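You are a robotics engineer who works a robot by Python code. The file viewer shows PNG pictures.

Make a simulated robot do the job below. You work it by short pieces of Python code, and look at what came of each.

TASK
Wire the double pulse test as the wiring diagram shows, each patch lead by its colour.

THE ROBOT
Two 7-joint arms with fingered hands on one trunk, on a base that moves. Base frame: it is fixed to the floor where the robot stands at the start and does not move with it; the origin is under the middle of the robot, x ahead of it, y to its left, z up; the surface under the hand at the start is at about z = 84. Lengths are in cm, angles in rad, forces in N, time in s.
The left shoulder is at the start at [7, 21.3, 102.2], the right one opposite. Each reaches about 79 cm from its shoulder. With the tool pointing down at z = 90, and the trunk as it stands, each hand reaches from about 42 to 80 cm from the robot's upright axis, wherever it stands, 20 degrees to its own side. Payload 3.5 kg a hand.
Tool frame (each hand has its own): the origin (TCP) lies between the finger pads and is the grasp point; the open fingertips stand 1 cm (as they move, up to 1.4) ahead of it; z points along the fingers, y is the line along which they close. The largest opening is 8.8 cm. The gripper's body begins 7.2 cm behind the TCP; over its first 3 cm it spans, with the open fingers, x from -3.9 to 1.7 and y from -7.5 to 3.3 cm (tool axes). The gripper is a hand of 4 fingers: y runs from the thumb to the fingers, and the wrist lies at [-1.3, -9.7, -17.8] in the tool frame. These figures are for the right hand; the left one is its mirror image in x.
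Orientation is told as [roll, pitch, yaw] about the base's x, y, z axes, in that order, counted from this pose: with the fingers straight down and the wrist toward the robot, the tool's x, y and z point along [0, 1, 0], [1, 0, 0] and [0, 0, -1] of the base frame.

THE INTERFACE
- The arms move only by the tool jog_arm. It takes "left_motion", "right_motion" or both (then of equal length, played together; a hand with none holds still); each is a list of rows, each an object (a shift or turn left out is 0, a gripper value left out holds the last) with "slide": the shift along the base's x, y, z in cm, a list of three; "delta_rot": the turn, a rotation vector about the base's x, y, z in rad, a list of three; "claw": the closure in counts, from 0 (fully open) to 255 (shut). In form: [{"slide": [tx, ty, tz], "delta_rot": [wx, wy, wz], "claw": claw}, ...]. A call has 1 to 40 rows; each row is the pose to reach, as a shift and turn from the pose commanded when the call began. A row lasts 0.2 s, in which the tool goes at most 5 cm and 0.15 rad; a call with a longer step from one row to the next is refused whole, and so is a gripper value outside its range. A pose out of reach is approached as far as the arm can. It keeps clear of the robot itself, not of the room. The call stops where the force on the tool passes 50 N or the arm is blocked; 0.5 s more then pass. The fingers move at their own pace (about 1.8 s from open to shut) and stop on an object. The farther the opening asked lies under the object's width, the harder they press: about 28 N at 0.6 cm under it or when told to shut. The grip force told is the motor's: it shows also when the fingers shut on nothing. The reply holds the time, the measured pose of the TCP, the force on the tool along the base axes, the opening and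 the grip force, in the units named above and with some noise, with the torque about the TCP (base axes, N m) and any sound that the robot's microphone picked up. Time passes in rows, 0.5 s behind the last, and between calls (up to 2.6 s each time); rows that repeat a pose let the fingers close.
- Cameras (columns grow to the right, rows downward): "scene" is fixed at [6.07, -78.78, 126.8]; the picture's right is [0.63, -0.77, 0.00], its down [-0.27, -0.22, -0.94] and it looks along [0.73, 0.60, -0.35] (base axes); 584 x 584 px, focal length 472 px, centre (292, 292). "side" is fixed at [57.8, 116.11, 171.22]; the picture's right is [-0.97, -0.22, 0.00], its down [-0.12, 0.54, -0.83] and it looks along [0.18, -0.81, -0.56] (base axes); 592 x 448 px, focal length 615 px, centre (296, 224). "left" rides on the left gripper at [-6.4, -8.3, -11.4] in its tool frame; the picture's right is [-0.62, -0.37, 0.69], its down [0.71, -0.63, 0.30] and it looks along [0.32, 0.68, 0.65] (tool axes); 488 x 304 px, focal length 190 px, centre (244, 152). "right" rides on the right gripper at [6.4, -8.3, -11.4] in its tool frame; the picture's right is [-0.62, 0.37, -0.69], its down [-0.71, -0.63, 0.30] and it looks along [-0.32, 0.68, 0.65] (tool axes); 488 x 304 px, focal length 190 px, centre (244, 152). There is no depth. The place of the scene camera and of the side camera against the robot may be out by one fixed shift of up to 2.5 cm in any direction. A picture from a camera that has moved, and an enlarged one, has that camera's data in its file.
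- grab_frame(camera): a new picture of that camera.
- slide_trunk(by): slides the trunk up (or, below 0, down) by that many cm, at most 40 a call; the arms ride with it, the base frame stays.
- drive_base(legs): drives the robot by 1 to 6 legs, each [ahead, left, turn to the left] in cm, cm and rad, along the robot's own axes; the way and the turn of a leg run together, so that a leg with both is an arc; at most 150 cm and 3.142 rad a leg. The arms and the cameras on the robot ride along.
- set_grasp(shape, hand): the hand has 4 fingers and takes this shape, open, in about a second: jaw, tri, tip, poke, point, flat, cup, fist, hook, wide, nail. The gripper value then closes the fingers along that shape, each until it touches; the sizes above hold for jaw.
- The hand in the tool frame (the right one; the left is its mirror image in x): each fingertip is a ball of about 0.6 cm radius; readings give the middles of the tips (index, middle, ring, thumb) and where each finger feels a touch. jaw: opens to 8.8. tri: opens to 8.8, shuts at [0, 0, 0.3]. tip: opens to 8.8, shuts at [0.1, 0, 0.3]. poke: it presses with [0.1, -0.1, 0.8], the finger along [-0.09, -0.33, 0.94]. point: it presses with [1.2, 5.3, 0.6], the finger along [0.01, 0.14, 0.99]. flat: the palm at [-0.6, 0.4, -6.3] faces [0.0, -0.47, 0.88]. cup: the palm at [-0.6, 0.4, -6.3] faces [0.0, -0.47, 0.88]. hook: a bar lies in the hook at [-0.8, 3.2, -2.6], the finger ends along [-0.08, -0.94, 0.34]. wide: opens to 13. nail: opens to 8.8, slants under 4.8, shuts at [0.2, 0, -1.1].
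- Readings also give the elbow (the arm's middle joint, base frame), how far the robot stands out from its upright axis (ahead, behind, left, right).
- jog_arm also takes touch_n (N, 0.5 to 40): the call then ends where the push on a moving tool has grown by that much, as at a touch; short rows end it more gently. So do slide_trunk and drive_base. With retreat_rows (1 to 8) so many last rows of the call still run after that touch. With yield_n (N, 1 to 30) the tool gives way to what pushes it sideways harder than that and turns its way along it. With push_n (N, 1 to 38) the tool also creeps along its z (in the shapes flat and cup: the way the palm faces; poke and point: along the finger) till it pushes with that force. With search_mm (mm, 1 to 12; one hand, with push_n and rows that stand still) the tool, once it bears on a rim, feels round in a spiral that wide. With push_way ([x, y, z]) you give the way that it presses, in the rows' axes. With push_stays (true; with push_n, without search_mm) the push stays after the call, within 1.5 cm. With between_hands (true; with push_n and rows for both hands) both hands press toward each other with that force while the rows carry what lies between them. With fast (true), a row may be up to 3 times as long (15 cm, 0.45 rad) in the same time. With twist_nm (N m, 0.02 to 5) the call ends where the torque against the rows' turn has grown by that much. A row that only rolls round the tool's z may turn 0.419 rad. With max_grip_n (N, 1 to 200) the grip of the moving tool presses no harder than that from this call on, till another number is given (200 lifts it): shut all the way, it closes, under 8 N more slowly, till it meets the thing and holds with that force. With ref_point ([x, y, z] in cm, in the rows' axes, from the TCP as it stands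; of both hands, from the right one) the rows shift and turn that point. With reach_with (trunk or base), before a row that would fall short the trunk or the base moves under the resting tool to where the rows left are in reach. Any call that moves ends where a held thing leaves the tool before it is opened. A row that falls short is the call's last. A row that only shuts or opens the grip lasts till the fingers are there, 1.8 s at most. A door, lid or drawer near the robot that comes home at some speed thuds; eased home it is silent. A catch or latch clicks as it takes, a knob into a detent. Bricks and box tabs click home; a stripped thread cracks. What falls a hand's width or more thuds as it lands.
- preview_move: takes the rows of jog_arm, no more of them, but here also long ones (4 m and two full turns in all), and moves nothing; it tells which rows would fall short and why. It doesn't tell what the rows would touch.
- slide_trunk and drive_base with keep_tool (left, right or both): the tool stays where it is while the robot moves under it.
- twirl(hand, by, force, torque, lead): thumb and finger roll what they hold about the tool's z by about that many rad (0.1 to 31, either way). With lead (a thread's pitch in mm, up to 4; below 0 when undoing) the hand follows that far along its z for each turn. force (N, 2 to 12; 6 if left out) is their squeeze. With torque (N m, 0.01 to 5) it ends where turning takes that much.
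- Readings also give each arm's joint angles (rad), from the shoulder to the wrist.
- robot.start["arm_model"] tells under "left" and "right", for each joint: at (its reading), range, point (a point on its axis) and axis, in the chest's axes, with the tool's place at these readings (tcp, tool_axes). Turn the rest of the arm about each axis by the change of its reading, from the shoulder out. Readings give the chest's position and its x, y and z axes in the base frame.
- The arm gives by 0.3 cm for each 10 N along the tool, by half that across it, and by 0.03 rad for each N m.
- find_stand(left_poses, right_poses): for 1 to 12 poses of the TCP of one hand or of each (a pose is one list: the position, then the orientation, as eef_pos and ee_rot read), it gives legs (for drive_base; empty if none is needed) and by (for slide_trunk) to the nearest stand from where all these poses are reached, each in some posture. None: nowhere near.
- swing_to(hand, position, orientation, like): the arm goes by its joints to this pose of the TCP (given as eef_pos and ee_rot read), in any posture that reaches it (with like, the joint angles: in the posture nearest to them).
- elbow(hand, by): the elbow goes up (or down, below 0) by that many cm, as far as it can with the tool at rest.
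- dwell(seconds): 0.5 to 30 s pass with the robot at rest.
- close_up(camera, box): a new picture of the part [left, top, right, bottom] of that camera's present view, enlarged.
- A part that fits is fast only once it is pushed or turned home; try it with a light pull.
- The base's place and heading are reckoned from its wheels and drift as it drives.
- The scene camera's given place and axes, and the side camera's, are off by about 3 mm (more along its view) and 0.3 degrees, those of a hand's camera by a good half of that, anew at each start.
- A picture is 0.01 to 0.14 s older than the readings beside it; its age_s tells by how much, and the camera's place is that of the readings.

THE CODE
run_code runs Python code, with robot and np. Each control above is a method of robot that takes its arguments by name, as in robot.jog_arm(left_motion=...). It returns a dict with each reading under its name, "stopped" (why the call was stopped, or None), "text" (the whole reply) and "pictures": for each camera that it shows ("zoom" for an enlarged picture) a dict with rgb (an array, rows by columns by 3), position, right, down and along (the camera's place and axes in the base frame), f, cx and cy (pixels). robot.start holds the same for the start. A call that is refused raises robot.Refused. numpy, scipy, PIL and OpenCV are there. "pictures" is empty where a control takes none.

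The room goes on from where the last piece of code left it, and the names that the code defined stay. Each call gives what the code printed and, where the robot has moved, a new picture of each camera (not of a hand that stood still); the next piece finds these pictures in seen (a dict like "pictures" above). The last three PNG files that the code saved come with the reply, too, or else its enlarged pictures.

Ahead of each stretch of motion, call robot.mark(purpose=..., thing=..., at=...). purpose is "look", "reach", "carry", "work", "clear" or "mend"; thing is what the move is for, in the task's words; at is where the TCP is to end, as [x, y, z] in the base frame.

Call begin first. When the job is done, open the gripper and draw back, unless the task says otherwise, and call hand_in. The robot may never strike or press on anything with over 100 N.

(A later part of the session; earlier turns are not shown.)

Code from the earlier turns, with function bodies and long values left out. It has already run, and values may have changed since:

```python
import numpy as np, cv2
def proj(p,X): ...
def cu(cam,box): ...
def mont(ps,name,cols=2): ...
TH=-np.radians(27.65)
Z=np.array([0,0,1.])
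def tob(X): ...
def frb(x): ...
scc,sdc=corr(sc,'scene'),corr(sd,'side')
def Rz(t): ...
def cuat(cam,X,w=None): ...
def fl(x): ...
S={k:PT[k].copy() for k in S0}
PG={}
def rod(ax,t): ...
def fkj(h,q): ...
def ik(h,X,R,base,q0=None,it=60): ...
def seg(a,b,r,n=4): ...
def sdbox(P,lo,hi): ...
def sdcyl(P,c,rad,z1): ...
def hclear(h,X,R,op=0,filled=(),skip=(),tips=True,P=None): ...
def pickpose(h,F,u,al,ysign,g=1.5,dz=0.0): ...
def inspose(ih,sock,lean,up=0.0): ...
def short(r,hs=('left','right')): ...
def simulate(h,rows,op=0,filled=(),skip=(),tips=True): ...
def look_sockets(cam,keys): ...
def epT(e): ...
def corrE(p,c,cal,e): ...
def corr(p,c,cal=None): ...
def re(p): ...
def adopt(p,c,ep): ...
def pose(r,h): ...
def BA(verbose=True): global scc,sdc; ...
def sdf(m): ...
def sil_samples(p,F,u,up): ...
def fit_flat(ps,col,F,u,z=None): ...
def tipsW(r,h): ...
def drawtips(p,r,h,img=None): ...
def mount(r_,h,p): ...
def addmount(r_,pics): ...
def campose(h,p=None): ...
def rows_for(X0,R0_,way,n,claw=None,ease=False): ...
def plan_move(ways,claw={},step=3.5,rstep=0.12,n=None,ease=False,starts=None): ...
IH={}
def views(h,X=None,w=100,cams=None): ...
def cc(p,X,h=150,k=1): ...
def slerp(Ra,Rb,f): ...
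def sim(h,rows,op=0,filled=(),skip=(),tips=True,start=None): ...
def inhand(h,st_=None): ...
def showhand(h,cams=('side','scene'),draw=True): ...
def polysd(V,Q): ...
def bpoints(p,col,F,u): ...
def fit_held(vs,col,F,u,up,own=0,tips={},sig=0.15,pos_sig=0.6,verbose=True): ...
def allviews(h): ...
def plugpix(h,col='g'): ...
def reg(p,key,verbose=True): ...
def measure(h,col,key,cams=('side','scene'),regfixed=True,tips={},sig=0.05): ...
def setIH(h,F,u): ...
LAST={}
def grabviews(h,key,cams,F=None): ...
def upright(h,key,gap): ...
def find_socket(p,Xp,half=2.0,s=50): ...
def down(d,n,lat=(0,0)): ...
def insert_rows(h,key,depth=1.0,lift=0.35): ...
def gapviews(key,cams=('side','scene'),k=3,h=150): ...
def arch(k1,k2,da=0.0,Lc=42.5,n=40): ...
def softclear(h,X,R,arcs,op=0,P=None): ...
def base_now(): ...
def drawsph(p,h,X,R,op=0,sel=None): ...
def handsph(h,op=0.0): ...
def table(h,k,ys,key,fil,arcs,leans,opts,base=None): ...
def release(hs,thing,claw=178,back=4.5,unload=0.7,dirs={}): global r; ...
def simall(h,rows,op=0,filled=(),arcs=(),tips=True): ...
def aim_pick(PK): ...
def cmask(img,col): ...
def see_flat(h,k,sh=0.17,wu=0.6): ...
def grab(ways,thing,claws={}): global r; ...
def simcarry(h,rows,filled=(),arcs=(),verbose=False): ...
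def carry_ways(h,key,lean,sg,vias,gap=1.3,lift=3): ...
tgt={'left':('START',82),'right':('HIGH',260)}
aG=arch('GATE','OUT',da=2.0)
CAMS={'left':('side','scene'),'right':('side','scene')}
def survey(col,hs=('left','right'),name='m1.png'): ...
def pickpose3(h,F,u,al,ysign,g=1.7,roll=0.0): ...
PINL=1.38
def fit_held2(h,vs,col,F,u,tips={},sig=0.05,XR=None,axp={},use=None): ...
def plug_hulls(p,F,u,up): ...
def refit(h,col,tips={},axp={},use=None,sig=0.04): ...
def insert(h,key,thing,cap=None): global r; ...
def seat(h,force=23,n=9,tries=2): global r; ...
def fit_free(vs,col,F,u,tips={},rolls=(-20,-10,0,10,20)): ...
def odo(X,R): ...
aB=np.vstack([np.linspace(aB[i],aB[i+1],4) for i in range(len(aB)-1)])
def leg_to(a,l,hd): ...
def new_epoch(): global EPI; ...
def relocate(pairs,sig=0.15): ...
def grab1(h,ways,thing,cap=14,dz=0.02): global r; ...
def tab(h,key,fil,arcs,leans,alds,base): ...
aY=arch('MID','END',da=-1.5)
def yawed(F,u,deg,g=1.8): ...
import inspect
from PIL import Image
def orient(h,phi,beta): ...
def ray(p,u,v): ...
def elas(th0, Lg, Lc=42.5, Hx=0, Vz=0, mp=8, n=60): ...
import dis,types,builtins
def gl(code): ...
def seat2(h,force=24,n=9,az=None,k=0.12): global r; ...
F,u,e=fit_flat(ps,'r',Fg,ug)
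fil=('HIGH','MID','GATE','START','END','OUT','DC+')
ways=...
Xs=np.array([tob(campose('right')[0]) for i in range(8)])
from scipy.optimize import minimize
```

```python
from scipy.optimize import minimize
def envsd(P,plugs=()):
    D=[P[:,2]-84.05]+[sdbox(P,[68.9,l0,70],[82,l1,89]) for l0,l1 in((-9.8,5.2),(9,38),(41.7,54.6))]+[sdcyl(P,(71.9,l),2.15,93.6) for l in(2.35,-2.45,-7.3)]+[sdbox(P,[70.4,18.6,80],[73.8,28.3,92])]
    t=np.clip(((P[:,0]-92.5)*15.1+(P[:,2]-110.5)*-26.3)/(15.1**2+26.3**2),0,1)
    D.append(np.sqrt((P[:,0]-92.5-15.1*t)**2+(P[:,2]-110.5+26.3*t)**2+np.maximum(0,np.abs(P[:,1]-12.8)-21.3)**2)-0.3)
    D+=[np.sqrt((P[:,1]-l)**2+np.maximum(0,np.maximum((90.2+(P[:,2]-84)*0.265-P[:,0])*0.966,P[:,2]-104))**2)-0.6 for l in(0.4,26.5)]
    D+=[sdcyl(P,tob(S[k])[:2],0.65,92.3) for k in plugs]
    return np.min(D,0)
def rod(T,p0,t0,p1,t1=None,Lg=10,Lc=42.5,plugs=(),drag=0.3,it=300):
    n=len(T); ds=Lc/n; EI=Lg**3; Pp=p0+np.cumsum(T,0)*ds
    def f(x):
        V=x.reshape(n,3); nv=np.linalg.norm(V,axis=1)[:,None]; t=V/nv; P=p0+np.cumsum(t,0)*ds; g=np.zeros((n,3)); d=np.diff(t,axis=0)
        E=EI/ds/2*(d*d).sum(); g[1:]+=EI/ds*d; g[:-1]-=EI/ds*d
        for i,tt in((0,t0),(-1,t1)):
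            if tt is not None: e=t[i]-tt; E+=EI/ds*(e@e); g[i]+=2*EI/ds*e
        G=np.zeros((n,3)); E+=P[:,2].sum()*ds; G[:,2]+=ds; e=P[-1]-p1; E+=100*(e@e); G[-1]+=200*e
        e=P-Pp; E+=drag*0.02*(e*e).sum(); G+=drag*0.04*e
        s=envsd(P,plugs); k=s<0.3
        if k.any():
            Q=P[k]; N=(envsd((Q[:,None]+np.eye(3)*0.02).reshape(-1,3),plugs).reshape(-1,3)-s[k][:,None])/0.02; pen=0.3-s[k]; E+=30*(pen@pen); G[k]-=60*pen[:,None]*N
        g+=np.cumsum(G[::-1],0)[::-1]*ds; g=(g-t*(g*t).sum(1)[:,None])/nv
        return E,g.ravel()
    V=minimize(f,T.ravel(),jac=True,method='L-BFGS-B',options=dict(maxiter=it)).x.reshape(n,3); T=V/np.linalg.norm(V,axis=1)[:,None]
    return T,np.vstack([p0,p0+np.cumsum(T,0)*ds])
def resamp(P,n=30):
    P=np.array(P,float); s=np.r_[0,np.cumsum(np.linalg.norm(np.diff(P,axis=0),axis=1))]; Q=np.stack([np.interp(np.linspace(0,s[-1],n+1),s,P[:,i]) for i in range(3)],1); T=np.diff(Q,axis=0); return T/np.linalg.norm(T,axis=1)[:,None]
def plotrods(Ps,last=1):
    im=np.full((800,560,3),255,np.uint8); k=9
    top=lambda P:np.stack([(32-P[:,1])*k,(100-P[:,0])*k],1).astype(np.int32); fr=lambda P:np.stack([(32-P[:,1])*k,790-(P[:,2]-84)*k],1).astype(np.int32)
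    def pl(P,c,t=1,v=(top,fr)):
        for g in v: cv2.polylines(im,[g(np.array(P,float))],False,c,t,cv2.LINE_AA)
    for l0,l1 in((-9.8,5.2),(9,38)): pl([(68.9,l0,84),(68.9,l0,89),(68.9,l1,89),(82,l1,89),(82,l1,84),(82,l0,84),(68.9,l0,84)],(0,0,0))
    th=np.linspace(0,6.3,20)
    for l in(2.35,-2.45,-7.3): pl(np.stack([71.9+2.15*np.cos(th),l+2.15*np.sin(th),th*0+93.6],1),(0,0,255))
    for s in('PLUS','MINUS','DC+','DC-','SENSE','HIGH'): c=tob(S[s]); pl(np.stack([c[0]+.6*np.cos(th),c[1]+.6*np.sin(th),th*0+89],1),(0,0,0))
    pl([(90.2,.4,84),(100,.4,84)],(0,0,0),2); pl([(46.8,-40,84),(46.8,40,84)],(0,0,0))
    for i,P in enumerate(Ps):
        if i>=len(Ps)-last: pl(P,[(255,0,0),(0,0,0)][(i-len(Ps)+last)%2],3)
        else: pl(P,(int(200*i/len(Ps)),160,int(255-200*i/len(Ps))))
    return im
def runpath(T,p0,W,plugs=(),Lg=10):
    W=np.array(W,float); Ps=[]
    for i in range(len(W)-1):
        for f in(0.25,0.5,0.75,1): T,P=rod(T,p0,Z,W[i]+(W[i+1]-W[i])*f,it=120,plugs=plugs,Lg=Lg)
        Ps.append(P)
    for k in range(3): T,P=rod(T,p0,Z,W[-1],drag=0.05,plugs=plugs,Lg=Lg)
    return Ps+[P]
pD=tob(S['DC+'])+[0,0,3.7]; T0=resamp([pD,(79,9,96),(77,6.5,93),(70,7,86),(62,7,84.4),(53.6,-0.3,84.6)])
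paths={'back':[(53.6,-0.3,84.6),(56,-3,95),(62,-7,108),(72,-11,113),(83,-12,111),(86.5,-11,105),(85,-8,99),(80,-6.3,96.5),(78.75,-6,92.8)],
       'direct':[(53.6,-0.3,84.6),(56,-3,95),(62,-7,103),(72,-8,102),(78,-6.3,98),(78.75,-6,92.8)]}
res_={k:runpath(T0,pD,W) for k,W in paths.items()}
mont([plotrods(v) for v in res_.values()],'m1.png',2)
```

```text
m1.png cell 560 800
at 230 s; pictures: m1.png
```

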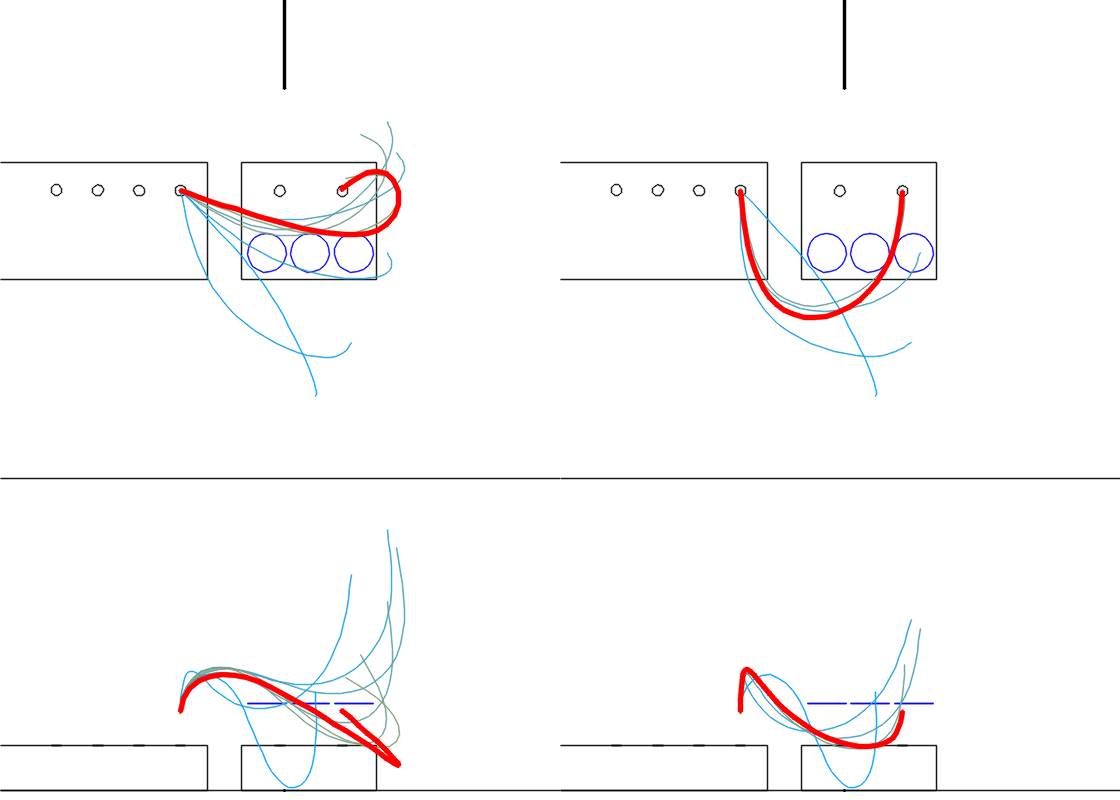

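```python
X0,Rn=campose('right'); X1,R1=inspose(IH['right'],S['PLUS'],278,up=PINL+1.3); print(tob(X1))
wl=[(X0+Z*2.5,Rn)]+[(frb([a,l,z]),orient('right',ph,be)) for a,l,z,ph,be in [(57.5,-4,95,303,25),(63.5,-8,102.5,292,55),(72,-9,102,282,80)]]+[(X1+frb([-1.2,-0.8,4]),R1),(X1+Z*1.3,R1),(X1,R1)]
mv=plan_move({'right':wl},claw={'right':255},step=2.0,rstep=0.09,ease=1); rows=[{'claw':255},{'claw':255}]+mv['right_motion']; print(len(rows))
pv=robot.preview_move(right_motion=rows)['text']; print(pv[:200])
_=simcarry('right',mv['right_motion'],fil,[aG,aB,aY],True)
if 'every row' in pv:
    robot.mark(purpose='carry',thing='red plug to PLUS',at=fl(X1))
    r=robot.jog_arm(right_motion=rows,max_grip_n=14); short(r,['right'])
    tgt['right']=('PLUS',278); CAMS['right']=('left','side','scene'); survey('r',('right',))
```

```text
[78.79 -6.33 93.8 ]
26
every row is in reach
right fingertips at the last pose, as now bent (base frame): [[67.9, -42.3, 93.5], [65.5, -45.0, 96.5], [64.7, -46.4, 96.2], [65.6, -41.7, 93.6]]
2.4ta/2.3ta/32.8 3.8ta/3.6ta/32.6 5.3ta/5.0ta/32.4 6.9ta/6.4ta/32.4 8.5ta/7.8ta/32.5 10.0ta/9.1ta/32.8 10.2ca/9.6ca/33.1 9.7ca/8.9ca/33.7 9.2ca/8.3ca/34.3 9.1ca/8.1ca/34.9 9.3ca/8.1ca/35.6 9.3ca/7.9ca/36.1 8.5ca/6.7ca/35.9 8.0ca/5.9ca/35.8 7.7ca/5.3ca/35.5 7.7ca/5.0ca/35.3 7.6ca/4.9ca/35.2 6.4ca/3.6ca/34.2 5.2ca/2.7ca/33.3 4.4ca/2.8ca/32.5 3.9ca/3.5ca/31.9 3.4ca/3.5bo/31.4 3.3ca/2.3bo/31.0 2.8ca/1.2bo/31.0
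t 236.9 stopped: None
  right [78.88 -6.46 93.9 ] F [-0.4  -0.32  1.  ] w 0.69 grip 6.7 q [ 1.12  0.69  2.    0.82  0.8  -0.32 -1.46] tips [0.1, 0.78, 0.36] [0.05, -1.23, 0.14]
  > right_touch: [[0.13, 0.37, 0.36], -, -, [0.07, -0.65, 0.17]]
  > right joints allow a turn about the tool's z of: [1.047, -0.349]
  right PLUS match 0.62 cam shift [ 0.05 -0.1 ]
right tip-socket [0.12 0.41 1.37] tilt [-2.21  5.84] off [-0.04 -0.02 -0.01  0.01 -0.   -0.    0.01  0.  ] in hand [-0.85 -0.01  1.96] [-0.53 -0.03  0.85]
m1.png cell 300 300
at 237 s; pictures: scene, right, side, m1.png
```

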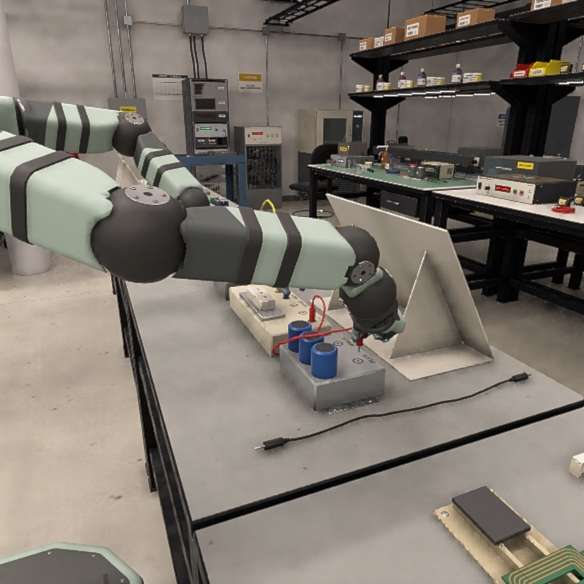

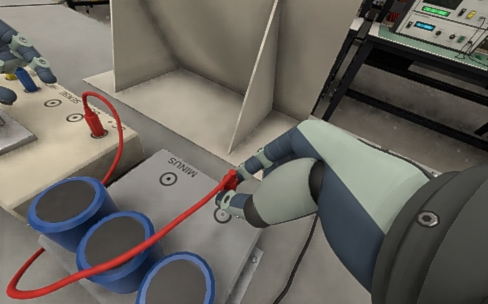

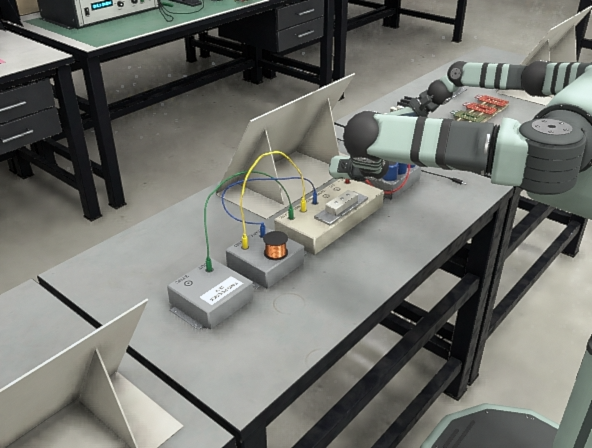

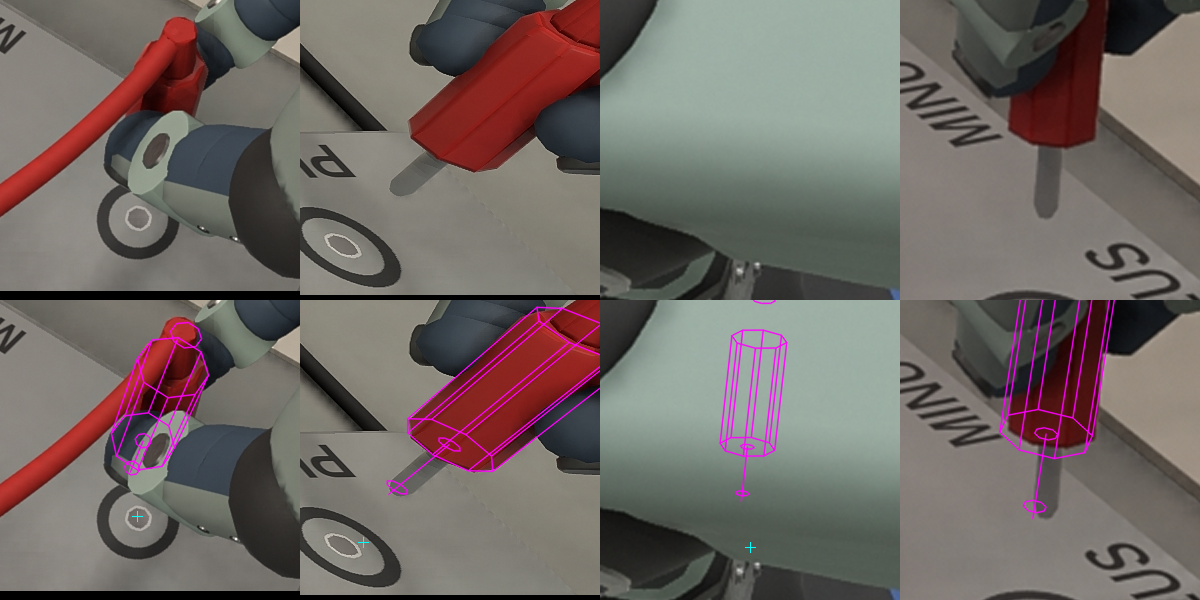

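```python
def regview(h,i,key):
    D=LAST[h]; p=D['vs'][i]; X,mx,_=find_socket(p,S[key],half=1.8); sh=S[key]-X; print('view',i,round(mx,2),tob(sh))
    if mx>0.33: D['vs'][i]=dict(p,position=p['position']+sh)
regview('right',1,'PLUS'); D=LAST['right']; del D['vs'][2]
raw,ims=refit('right','r',tips={2:(146,217)}); mont([cv2.resize(i,None,fx=2,fy=2,interpolation=cv2.INTER_CUBIC) for i in raw+ims],'m1.png',3)
```

```text
view 1 0.72 [ 0.11 -0.44  0.  ]
right tip-socket [0.11 0.07 1.56] tilt [-0.97  1.78] off [-0.08  0.01 -0.    0.01  0.02 -0.  ] in hand [-0.91 -0.08  1.66] [-0.59 -0.02  0.81]
m1.png cell 600 600
at 237 s; pictures: m1.png
```

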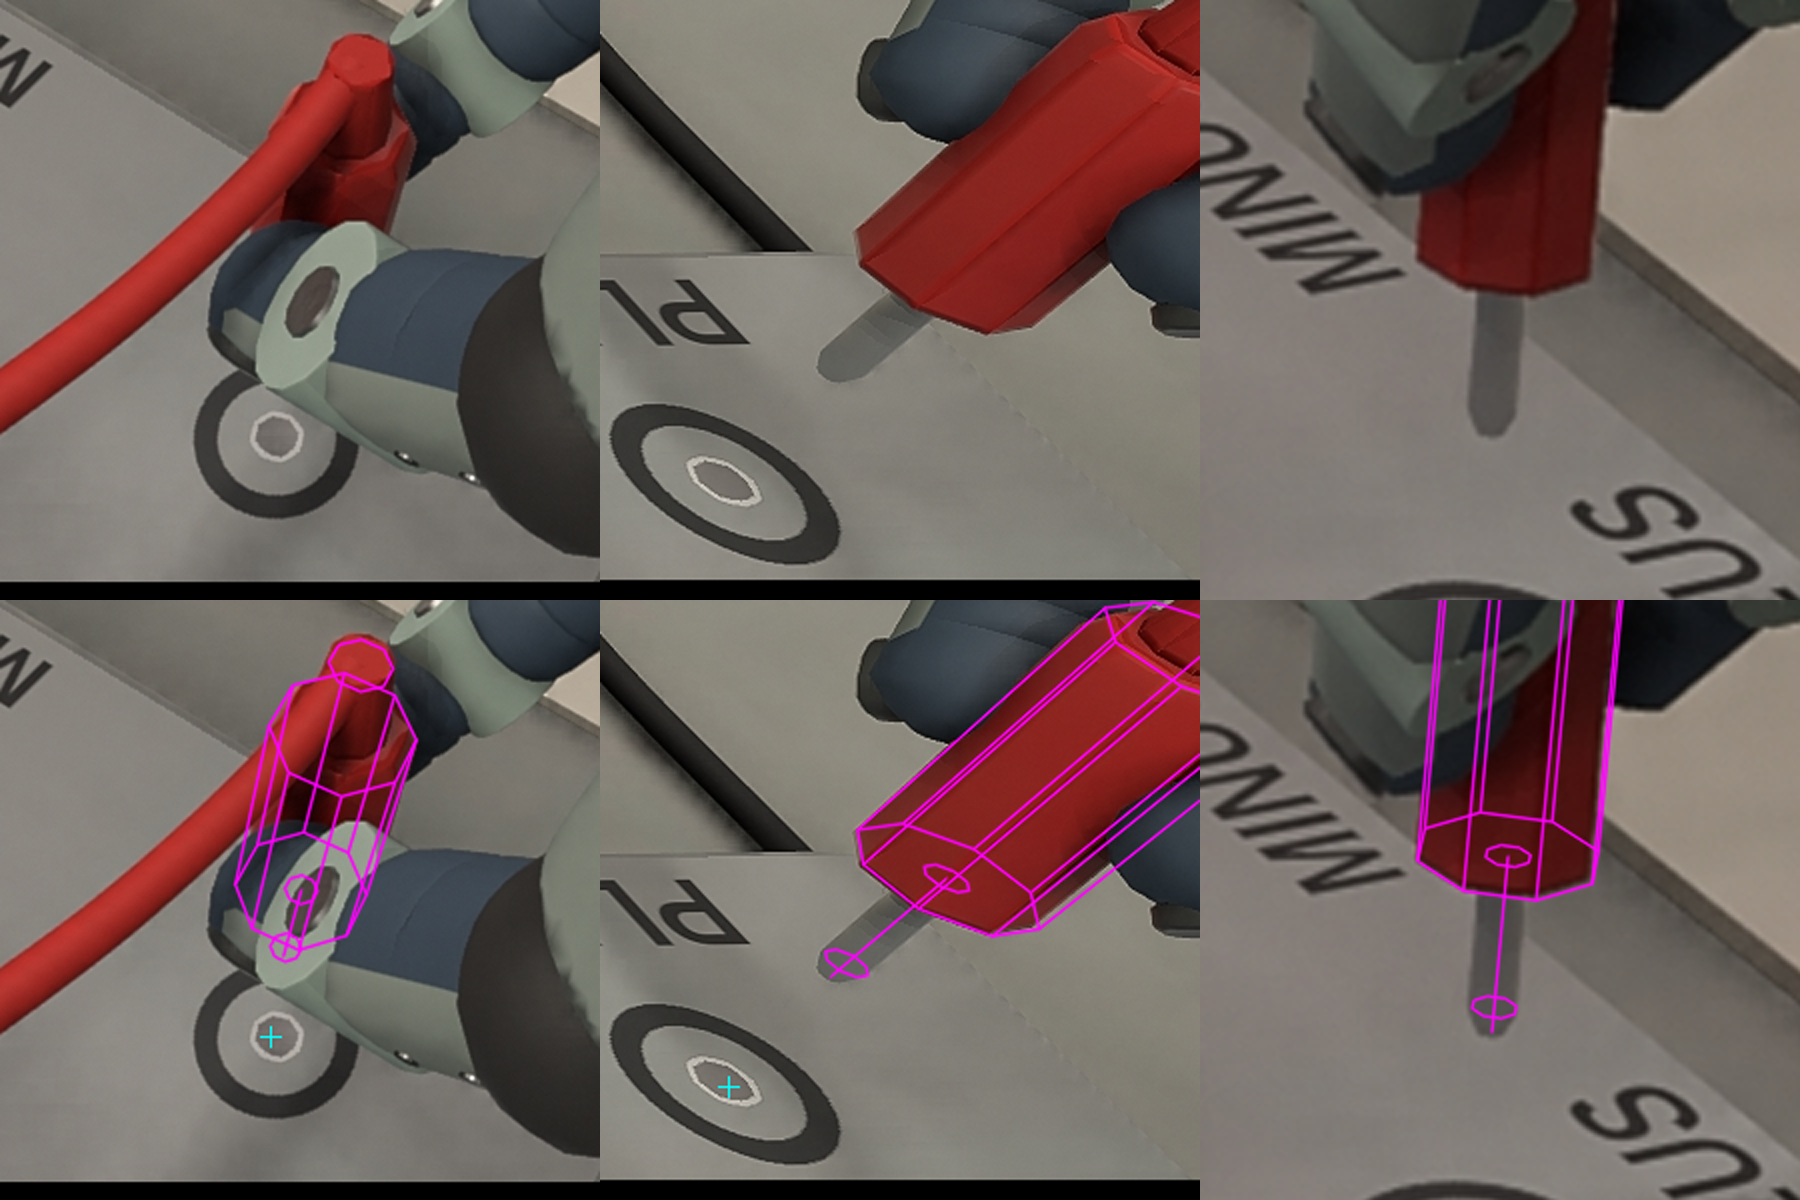

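```python
d=insert('right','PLUS','red plug into PLUS')
mont([cc(cuat('scene',S['PLUS']),S['PLUS']+Z*1.2,300,3),cc(cuat('left',S['PLUS']+Z*1.2,110),S['PLUS']+Z*1.2,300,2)],'m1.png',2)
```

```text
t 240.0 stopped: stopped in row 13 (right hand): the force on the tool changed by as much as was asked; the commanded pose now lies on the row's line, as far along as the tool got
  right [78.61 -6.45 91.62] F [0.7  0.59 0.2 ] w 0.67 grip 13.9 q [ 1.08  0.68  1.98  0.82  0.74 -0.31 -1.47] tips [0.06, 0.78, 0.28] [0.01, -1.09, 0.18]
  > right_touch: [[0.04, 0.59, 0.3], -, -, [0.02, -0.78, 0.18]]
  > right joints allow a turn about the tool's z of: [1.047, -0.349]
  > stopped in row 13 (right hand): the force on the tool changed by as much as was asked; the commanded pose now lies on the row's line, as far along as the tool got
depth by hand 0.86
m1.png cell 600 600
at 240 s; pictures: scene, right, side, m1.png
```

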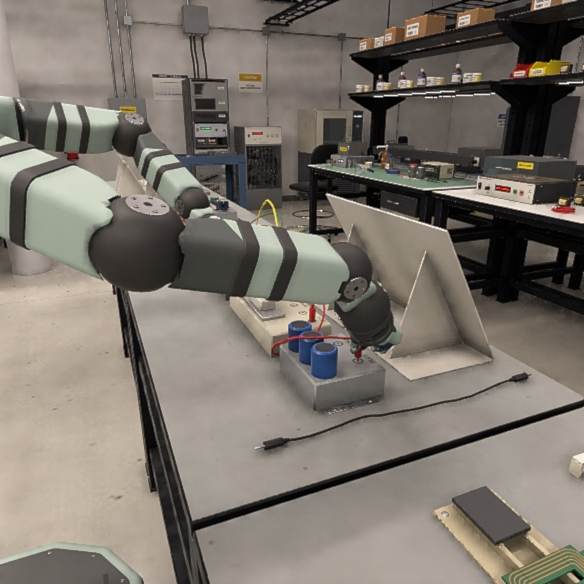

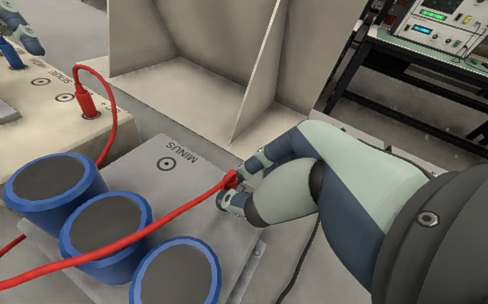

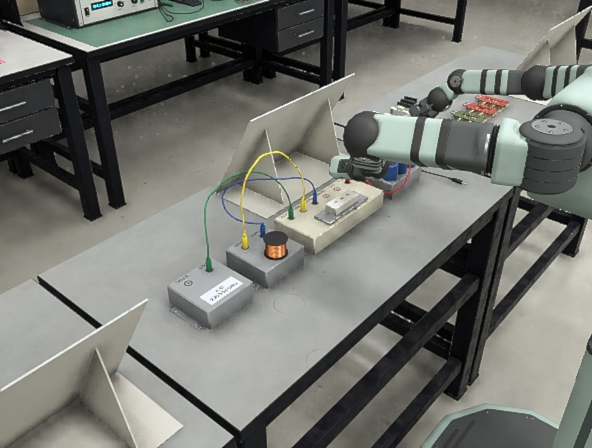

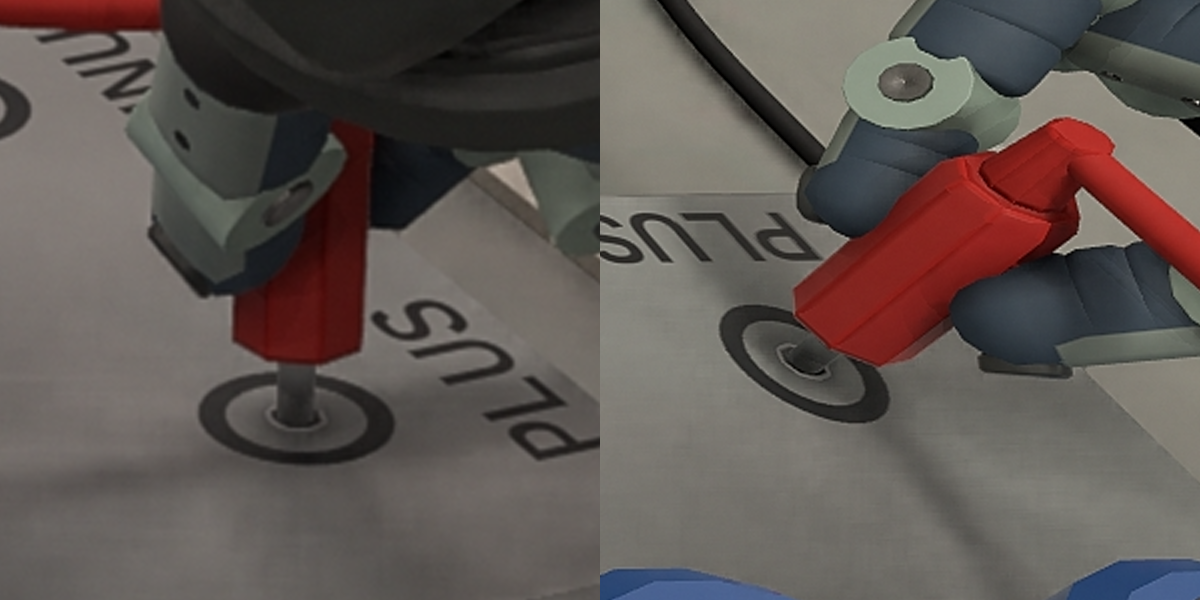

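```python
robot.mark(purpose='work',thing='red plug into PLUS',at=fl(campose('right')[0]-Z*0.8))
ok=seat2('right',24,10,az=255,k=0.1); print(ok)
mont([cc(cuat('scene',S['PLUS']),S['PLUS']+Z*1.2,300,3),cc(cuat('left',S['PLUS']+Z*1.2,110),S['PLUS']+Z*1.2,300,2)],'m1.png',2)
```

```text
t 242.2 stopped: None
  right [78.75 -6.67 90.32] F [-1.23 -1.1  23.6 ] w 0.54 grip 28.2 q [ 1.08  0.63  1.93  0.7   0.69 -0.39 -1.5 ] tips [0.06, 0.78, 0.28] [0.45, -1.07, 0.19]
  > left_mean force: [0.08, 0.18, -0.17]
  > right_mean force: [-1.25, -0.19, 14.78]
  > right_touch: [[0.11, 0.49, 0.32], -, -, [0.47, -0.76, 0.24]]
  > right joints allow a turn about the tool's z of: [1.047, -0.349]
  > heard: snap
sank 1.23 z 90.23
True
m1.png cell 600 600
at 242 s; pictures: scene, right, side, m1.png
```

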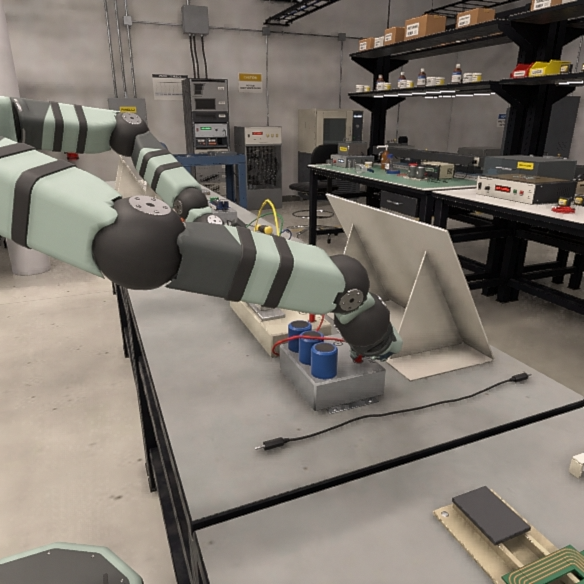

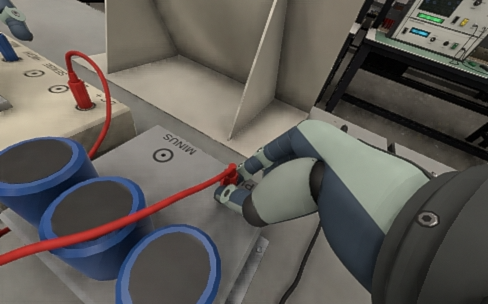

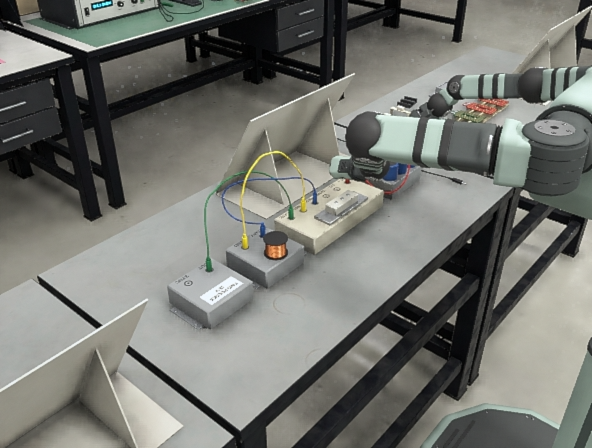

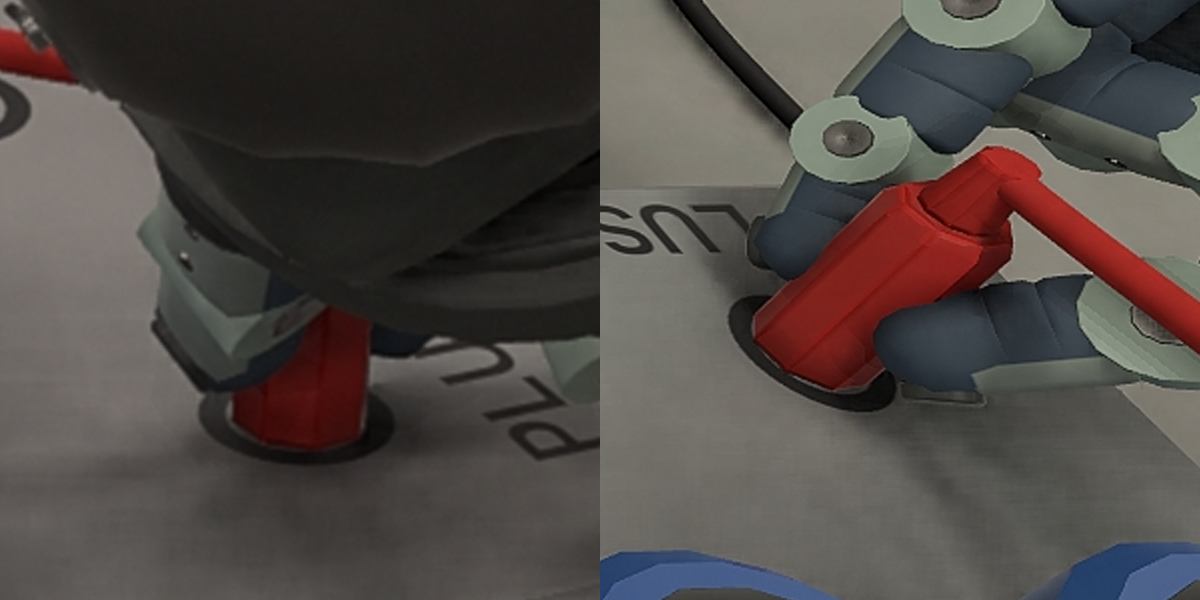

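```python
hv=frb([np.cos(np.radians(276)),np.sin(np.radians(276)),0])
release(['right'],'red plug in PLUS',claw=178,back=7,unload=1.5,dirs={'right':hv+Z*0.75})
pl=corr(robot.grab_frame(camera='left')['pictures']['left'],'left'); pr=corr(robot.grab_frame(camera='right')['pictures']['right'],'right'); pz=cuat('scene',frb([72,2,92]),150)
mont([cv2.resize(pl['rgb'],None,fx=2,fy=2,interpolation=cv2.INTER_CUBIC),cv2.resize(pr['rgb'],None,fx=2,fy=2,interpolation=cv2.INTER_CUBIC)],'m1.png',1); Image.fromarray(pz['rgb']).save('m2.png')
```

```text
t 245.1 stopped: None
  right [ 79.15 -12.31  94.45] F [-0.23  0.44  0.5 ] w 2.68 grip 0.1 q [ 1.23  0.69  1.82  0.61  0.8  -0.53 -1.51] tips [0.04, 1.91, 0.36] [0.05, -1.99, 0.3]
  > right joints allow a turn about the tool's z of: [1.047, -0.175]
m1.png cell 976 608
at 245 s; pictures: scene, right, side, m1.png, m2.png
```

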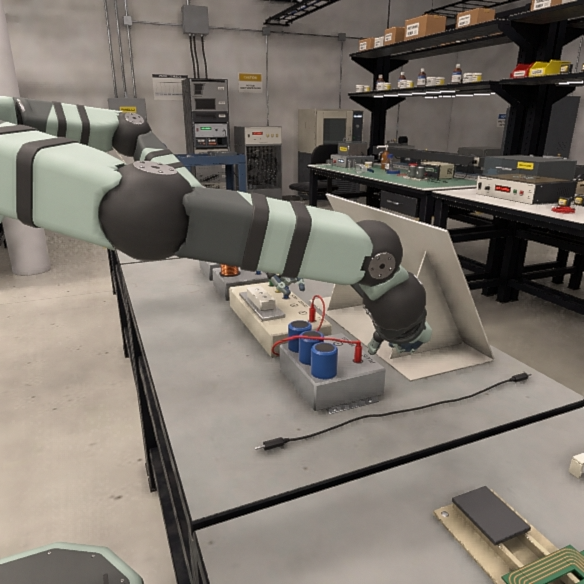

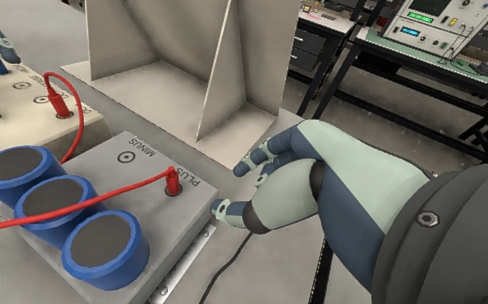

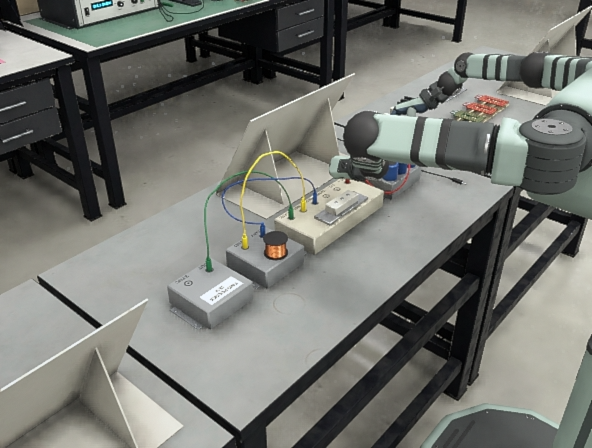

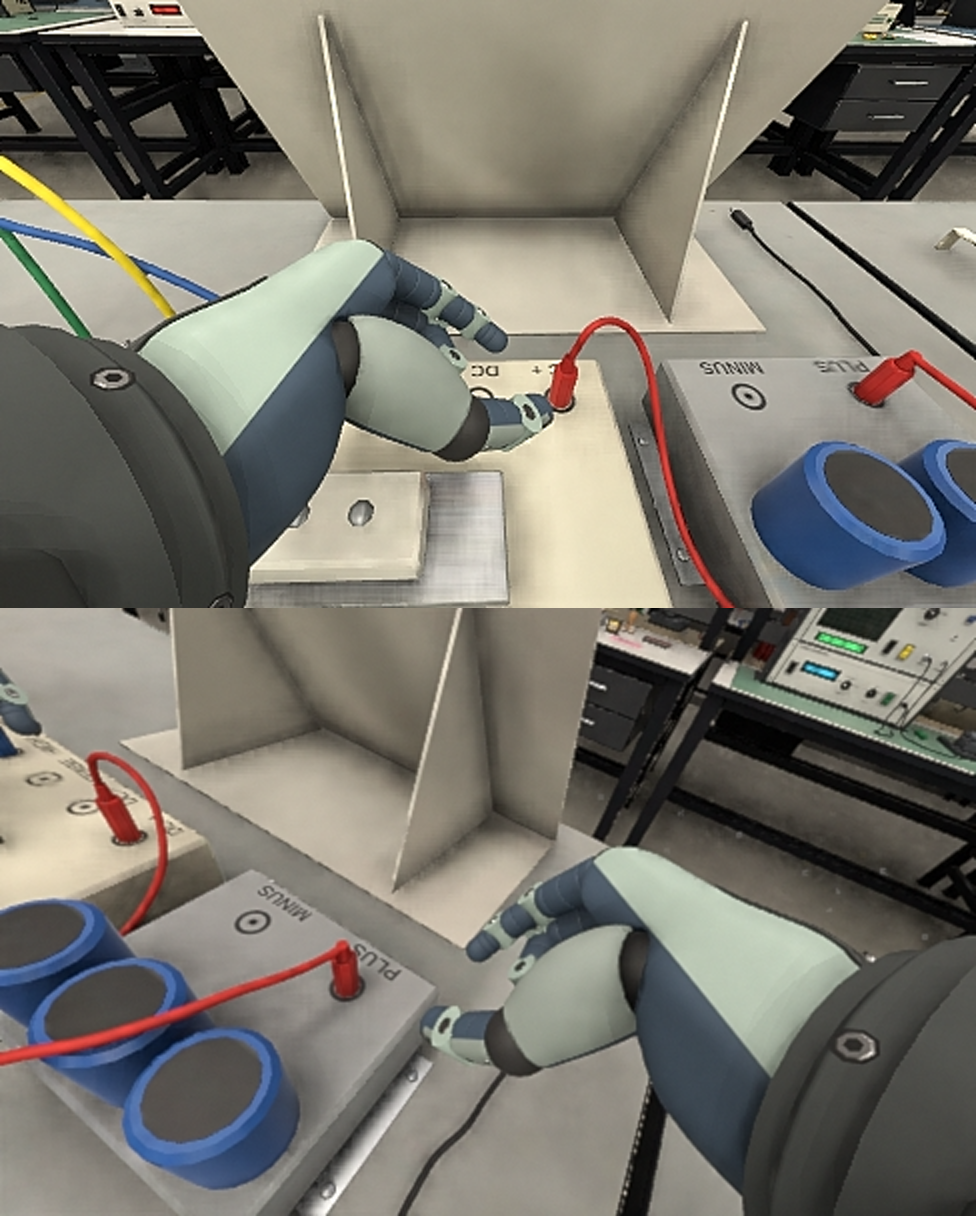

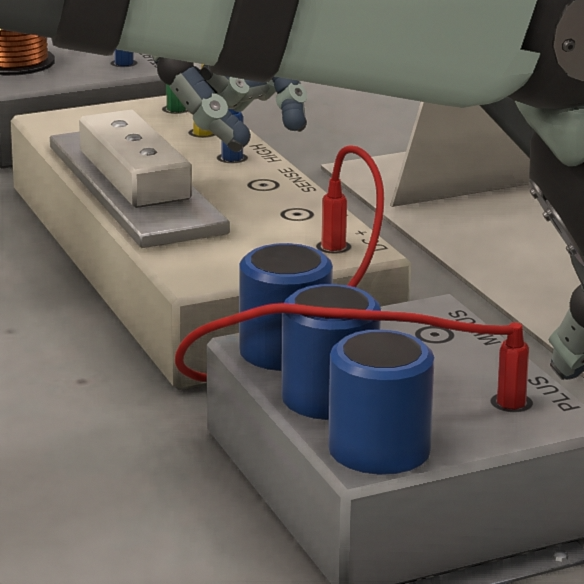

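```python
fil=('HIGH','MID','GATE','START','END','OUT','DC+','PLUS')
def dens(P,n=60):
    P=np.array(P,float); s=np.r_[0,np.cumsum(np.linalg.norm(np.diff(P,axis=0),axis=1))]; return np.stack([np.interp(np.linspace(0,s[-1],n),s,P[:,i]) for i in range(3)],1)
aR=dens([(78.8,11.9,92.8),(79,11,95),(79.3,9,95.6),(79,7,93.5),(77,6.5,89.5),(72,6.8,87),(67.5,5.5,87.5),(66,2,90.5),(68,-2,93.5),(72,-3.8,93.9),(78.75,-6,92.7)])
im=pz['rgb'].copy()
for P in aR: cv2.circle(im,tuple(np.round(proj(pz,frb(P))).astype(int).tolist()),2,(0,255,255),-1)
Image.fromarray(im).save('m1.png')
tab('right','MINUS',fil,[aR],[200,215,225,235,245,260,275,290,305],[52,58,64,70],(15,14,0,126))
tab('left','DC-',fil,[aG,aB,aY,aR],[90,100,110,120,130,140,155,170],[40,46,52],(15,14,0,126))
F,u=PG['kN']; print(tob(F),tob(u))
for bl in (-40,-46,-52):
    for al in (44,52):
        X,R,ih=pickpose('left',F,u,np.radians(al),-1,g=1.85); q,e,m,P=ik('left',X,R,(15,bl,0,126),it=100); print('left',bl,al,round(e,2),round(m,2),q.round(2),hclear('left',X,R,1.2,fil,tips=False))
for al in (0,8,15):
    X,R,ih=pickpose('right',F,u,np.radians(al),1,g=1.85); q,e,m,P=ik('right',X,R,(15,17.3,0,126),it=100); print('right',al,round(e,2),round(m,2),q.round(2),hclear('right',X,R,1.2,fil,tips=False,P=P),softclear('right',X,R,[aR],1.2,P))
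```

```text
Traceback (most recent call last):
  File "code151", line 8, in <module>
    tab('right','MINUS',fil,[aR],[200,215,225,235,245,260,275,290,305],[52,58,64,70],(15,14,0,126))
    ~~~^^^^^^^^^^^^^^^^^^^^^^^^^^^^^^^^^^^^^^^^^^^^^^^^^^^^^^^^^^^^^^^^^^^^^^^^^^^^^^^^^^^^^^^^^^^^
  File "code103", line 10, in tab
    X2,R2=inspose(ih,S[key],ln,up=-0.45); q2,e2,m2,P2=ik(h,X2,R2,base,it=50); c=hclear(h,X2,R2,0.0,fil,tips=False)
                                                      ~~^^^^^^^^^^^^^^^^^^^^
  File "code20", line 22, in ik
    x,Rr,P,J=fkj(h,q); e=np.concatenate([Xt-x,rlog(Rt@Rr.T)])*W; J=J*W[:,None]
             ~~~^^^^^
  File "code20", line 8, in fkj
    P[i]=R@m['p'][i]+t; Ax[i]=R@m['a'][i]; Ri=rod(m['a'][i],q[i]-m['at'][i]); t=t+R@(m['p'][i]-Ri@m['p'][i]); R=R@Ri
                                              ~~~^^^^^^^^^^^^^^^^^^^^^^^^^^^
TypeError: rod() missing 2 required positional arguments: 't0' and 'p1'
at 245 s; pictures: m1.png
```

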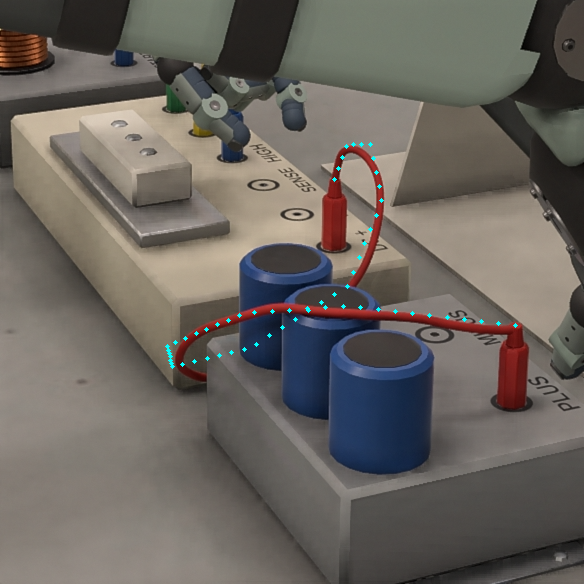

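```python
exec(inspect.getsource(rod).replace('def rod(','def cabsim(')); exec(inspect.getsource(runpath).replace('rod(','cabsim('))
def rod(a,t):
    K=np.array([[0,-a[2],a[1]],[a[2],0,-a[0]],[-a[1],a[0],0]]); return np.eye(3)+np.sin(t)*K+(1-np.cos(t))*K@K
bs=base_now(); print('fk check',tob(frb([bs[0],bs[1],bs[3]])+Rz(TH+bs[2])@fkj('right',np.array(r['right_joint angles']))[0]),tob(r['right_eef_pos']))
num=lambda f:int(f.__code__.co_filename[4:]) if f.__code__.co_filename.startswith('code') else 999
for n,f in list(globals().items()):
    if isinstance(f,types.FunctionType) and num(f)<112:
        bad=[g for g in gl(f.__code__) if g in globals() and isinstance(globals()[g],types.FunctionType) and 112<=num(globals()[g])<999]
        if bad: print(n,bad)
tab('right','MINUS',fil,[aR],[200,215,225,235,245,260,275,290,305],[52,58,64,70],(15,14,0,126))
tab('left','DC-',fil,[aG,aB,aY,aR],[90,100,110,120,130,140,155,170],[40,46,52],(15,14,0,126))
F,u=PG['kN']; print(tob(F),tob(u))
for bl in (-40,-46,-52):
    for al in (44,52):
        X,R,ih=pickpose('left',F,u,np.radians(al),-1,g=1.85); q,e,m,P=ik('left',X,R,(15,bl,0,126),it=100); print('left',bl,al,round(e,2),round(m,2),q.round(2),hclear('left',X,R,1.2,fil,tips=False))
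for al in (0,8,15):
    X,R,ih=pickpose('right',F,u,np.radians(al),1,g=1.85); q,e,m,P=ik('right',X,R,(15,17.3,0,126),it=100); print('right',al,round(e,2),round(m,2),q.round(2),hclear('right',X,R,1.2,fil,tips=False,P=P),softclear('right',X,R,[aR],1.2,P))
```

```text
fk check [ 79.07 -12.34  94.95] [ 79.15 -12.31  94.45]
onz ['ray']
tri ['ray']
onplane_tool ['ray']
fkj ['rod']
right MINUS ('HIGH', 'MID', 'GATE', 'START', 'END', 'OUT', 'DC+', 'PLUS') 52 200:-0.3cap/0.1 215:-0.3cap/-0.2 225:0.2cap/-0.1 235:0.2PLU/-0.0 245:-0.3PLU/0.2 260:0.3PLU/0.8 275:0.5PLU/1.1 290:1.2PLU/1.4 305:1.1PLU/1.6!
right MINUS ('HIGH', 'MID', 'GATE', 'START', 'END', 'OUT', 'DC+', 'PLUS') 58 200:0.1cap/0.6 215:0.3cap/0.5 225:0.5cap/0.4 235:0.5PLU/0.5 245:0.2PLU/0.7 260:0.8PLU/1.3 275:1.0PLU/1.5 290:1.6PLU/1.9 305:1.7PLU/2.0
right MINUS ('HIGH', 'MID', 'GATE', 'START', 'END', 'OUT', 'DC+', 'PLUS') 64 200:0.6cap/1.2 215:0.7cap/0.9 225:0.8cap/0.9 235:0.9PLU/1.1 245:0.7PLU/1.3 260:1.3cap/1.7 275:1.6PLU/1.9 290:1.8PLU/2.3 305:2.0box/2.3
right MINUS ('HIGH', 'MID', 'GATE', 'START', 'END', 'OUT', 'DC+', 'PLUS') 70 200:1.1cap/1.7 215:1.1cap/1.5 225:1.1cap/1.5 235:1.2cap/1.6 245:1.3PLU/1.8 260:1.6cap/2.1 275:1.7cap/2.3 290:2.1box/2.7 305:2.1box/2.6
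left DC- ('HIGH', 'MID', 'GATE', 'START', 'END', 'OUT', 'DC+', 'PLUS') 40 90:-0.7HIG/-0.4 100:-0.7HIG/-0.1 110:-0.6HIG/0.2 120:0.5HIG/1.1 130:0.6mod/2.4 140:0.1mod/3.6 155:-0.4mod/3.5 170:-0.7mod/2.9
left DC- ('HIGH', 'MID', 'GATE', 'START', 'END', 'OUT', 'DC+', 'PLUS') 46 90:0.3HIG/0.3 100:0.1HIG/0.4 110:0.1HIG/0.5 120:0.8HIG/1.4 130:0.9mod/2.4 140:0.4mod/3.7 155:-0.1mod/3.3 170:-0.1mod/2.8!
left DC- ('HIGH', 'MID', 'GATE', 'START', 'END', 'OUT', 'DC+', 'PLUS') 52 90:1.2HIG/0.9 100:0.9HIG/1.1 110:0.9HIG/1.0 120:1.3HIG/1.7 130:1.2mod/2.6 140:0.7mod/3.7 155:0.4mod/3.2 170:0.2mod/2.7!
[ 58.71 -15.31  84.65] [-1.    0.01  0.  ]
left -40 44 0.0 0.12 [ 1.16 -0.28 -0.67  0.37  0.65 -1.67  0.9 ] (0.7469099748883383, 'table')
left -40 52 0.97 0.18 [ 1.2  -0.22 -0.65  0.36  0.   -1.76  1.4 ] (0.5929413786486311, 'table')
left -46 44 0.0 0.19 [ 1.26 -0.22 -0.58  0.55  0.56 -1.49  0.92] (0.7469099748883383, 'table')
left -46 52 0.48 0.25 [ 1.17 -0.1  -0.69  0.29 -0.   -1.73  1.32] (0.5929413786486311, 'table')
left -52 44 0.0 0.29 [ 1.29 -0.11 -0.61  0.61  0.33 -1.4   1.04] (0.7469099748883383, 'table')
left -52 52 0.81 0.31 [ 1.19 -0.02 -0.72  0.34 -0.   -1.64  1.24] (0.5929413786486311, 'table')
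right 0 0.0 0.33 [ 1.79 -0.08  0.01  1.61  0.65 -0.2   1.53] (1.2300000000000029, 'table') 3.4269478323291804
right 8 0.0 0.32 [ 1.76 -0.08 -0.    1.48  0.67 -0.39  1.39] (0.5660436340371913, 'cap') 2.2278037164923217
right 15 0.0 0.31 [ 1.71 -0.09 -0.02  1.35  0.71 -0.56  1.26] (-0.6902589865762052, 'cap') 1.260767986246712
at 245 s; pictures: none, as the robot has not moved
```

```python
for cz in (110,116):
  for bl in (-38,-42,-46):
    for al in (47,51):
        X,R,ih=pickpose('left',F,u,np.radians(al),-1,g=1.85); q,e,m,P=ik('left',X,R,(15,bl,0,cz),it=100); print(cz,bl,al,round(e,2),round(m,2),q.round(2),np.round(hclear('left',X,R,1.2,fil,tips=False)[0],2))
print(tob(scc['position']),proj(sdc,scc['position']))
p=cu('side',[392,0,592,150]); p2=robot.grab_frame(camera='side')['pictures']['side']; im=p2['rgb'].copy()
for l in range(-80,30,5):
    for a in(-13,15,43): cv2.circle(im,tuple(np.round(proj(sdc,frb([a,l,0]))).astype(int).tolist()),2,(255,0,255),-1)
im2=robot.grab_frame(camera='scene')['pictures']['scene']['rgb']
mont([p['rgb'],im,cu('scene',[0,330,254,584])['rgb']],'m1.png',3)
```

```text
110 -38 47 2.1 0.0 [ 1.82 -0.4  -0.56  1.1  -0.27 -1.57  1.55] 0.69
110 -38 51 0.0 0.12 [ 1.73 -0.28 -0.5   0.85 -0.83 -1.79  2.08] 0.61
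110 -42 47 1.49 0.0 [ 1.79 -0.4  -0.53  1.13  0.35 -1.51  0.97] 0.69
110 -42 51 0.28 0.0 [ 1.76 -0.4  -0.64  1.06 -0.15 -1.59  1.33] 0.61
110 -46 47 0.0 0.03 [ 1.75 -0.37 -0.53  1.09  0.59 -1.45  0.72] 0.69
110 -46 51 0.0 0.03 [ 1.71 -0.38 -0.64  1.06  0.3  -1.53  0.89] 0.61
116 -38 47 0.79 0.0 [ 1.65 -0.4  -0.55  0.97 -0.15 -1.55  1.51] 0.69
116 -38 51 0.0 0.14 [ 1.56 -0.26 -0.53  0.71 -0.69 -1.76  2.  ] 0.61
116 -42 47 0.0 0.01 [ 1.62 -0.39 -0.54  0.99  0.31 -1.49  1.08] 0.69
116 -42 51 0.0 0.04 [ 1.59 -0.36 -0.62  0.91 -0.06 -1.58  1.33] 0.61
116 -46 47 0.0 0.08 [ 1.6  -0.33 -0.54  0.97  0.49 -1.44  0.87] 0.69
116 -46 51 0.0 0.08 [ 1.55 -0.32 -0.64  0.91  0.28 -1.53  0.99] 0.61
[ 40.98 -66.34 127.22] [627.46   2.61]
m1.png cell 592 584
at 245 s; pictures: m1.png
```

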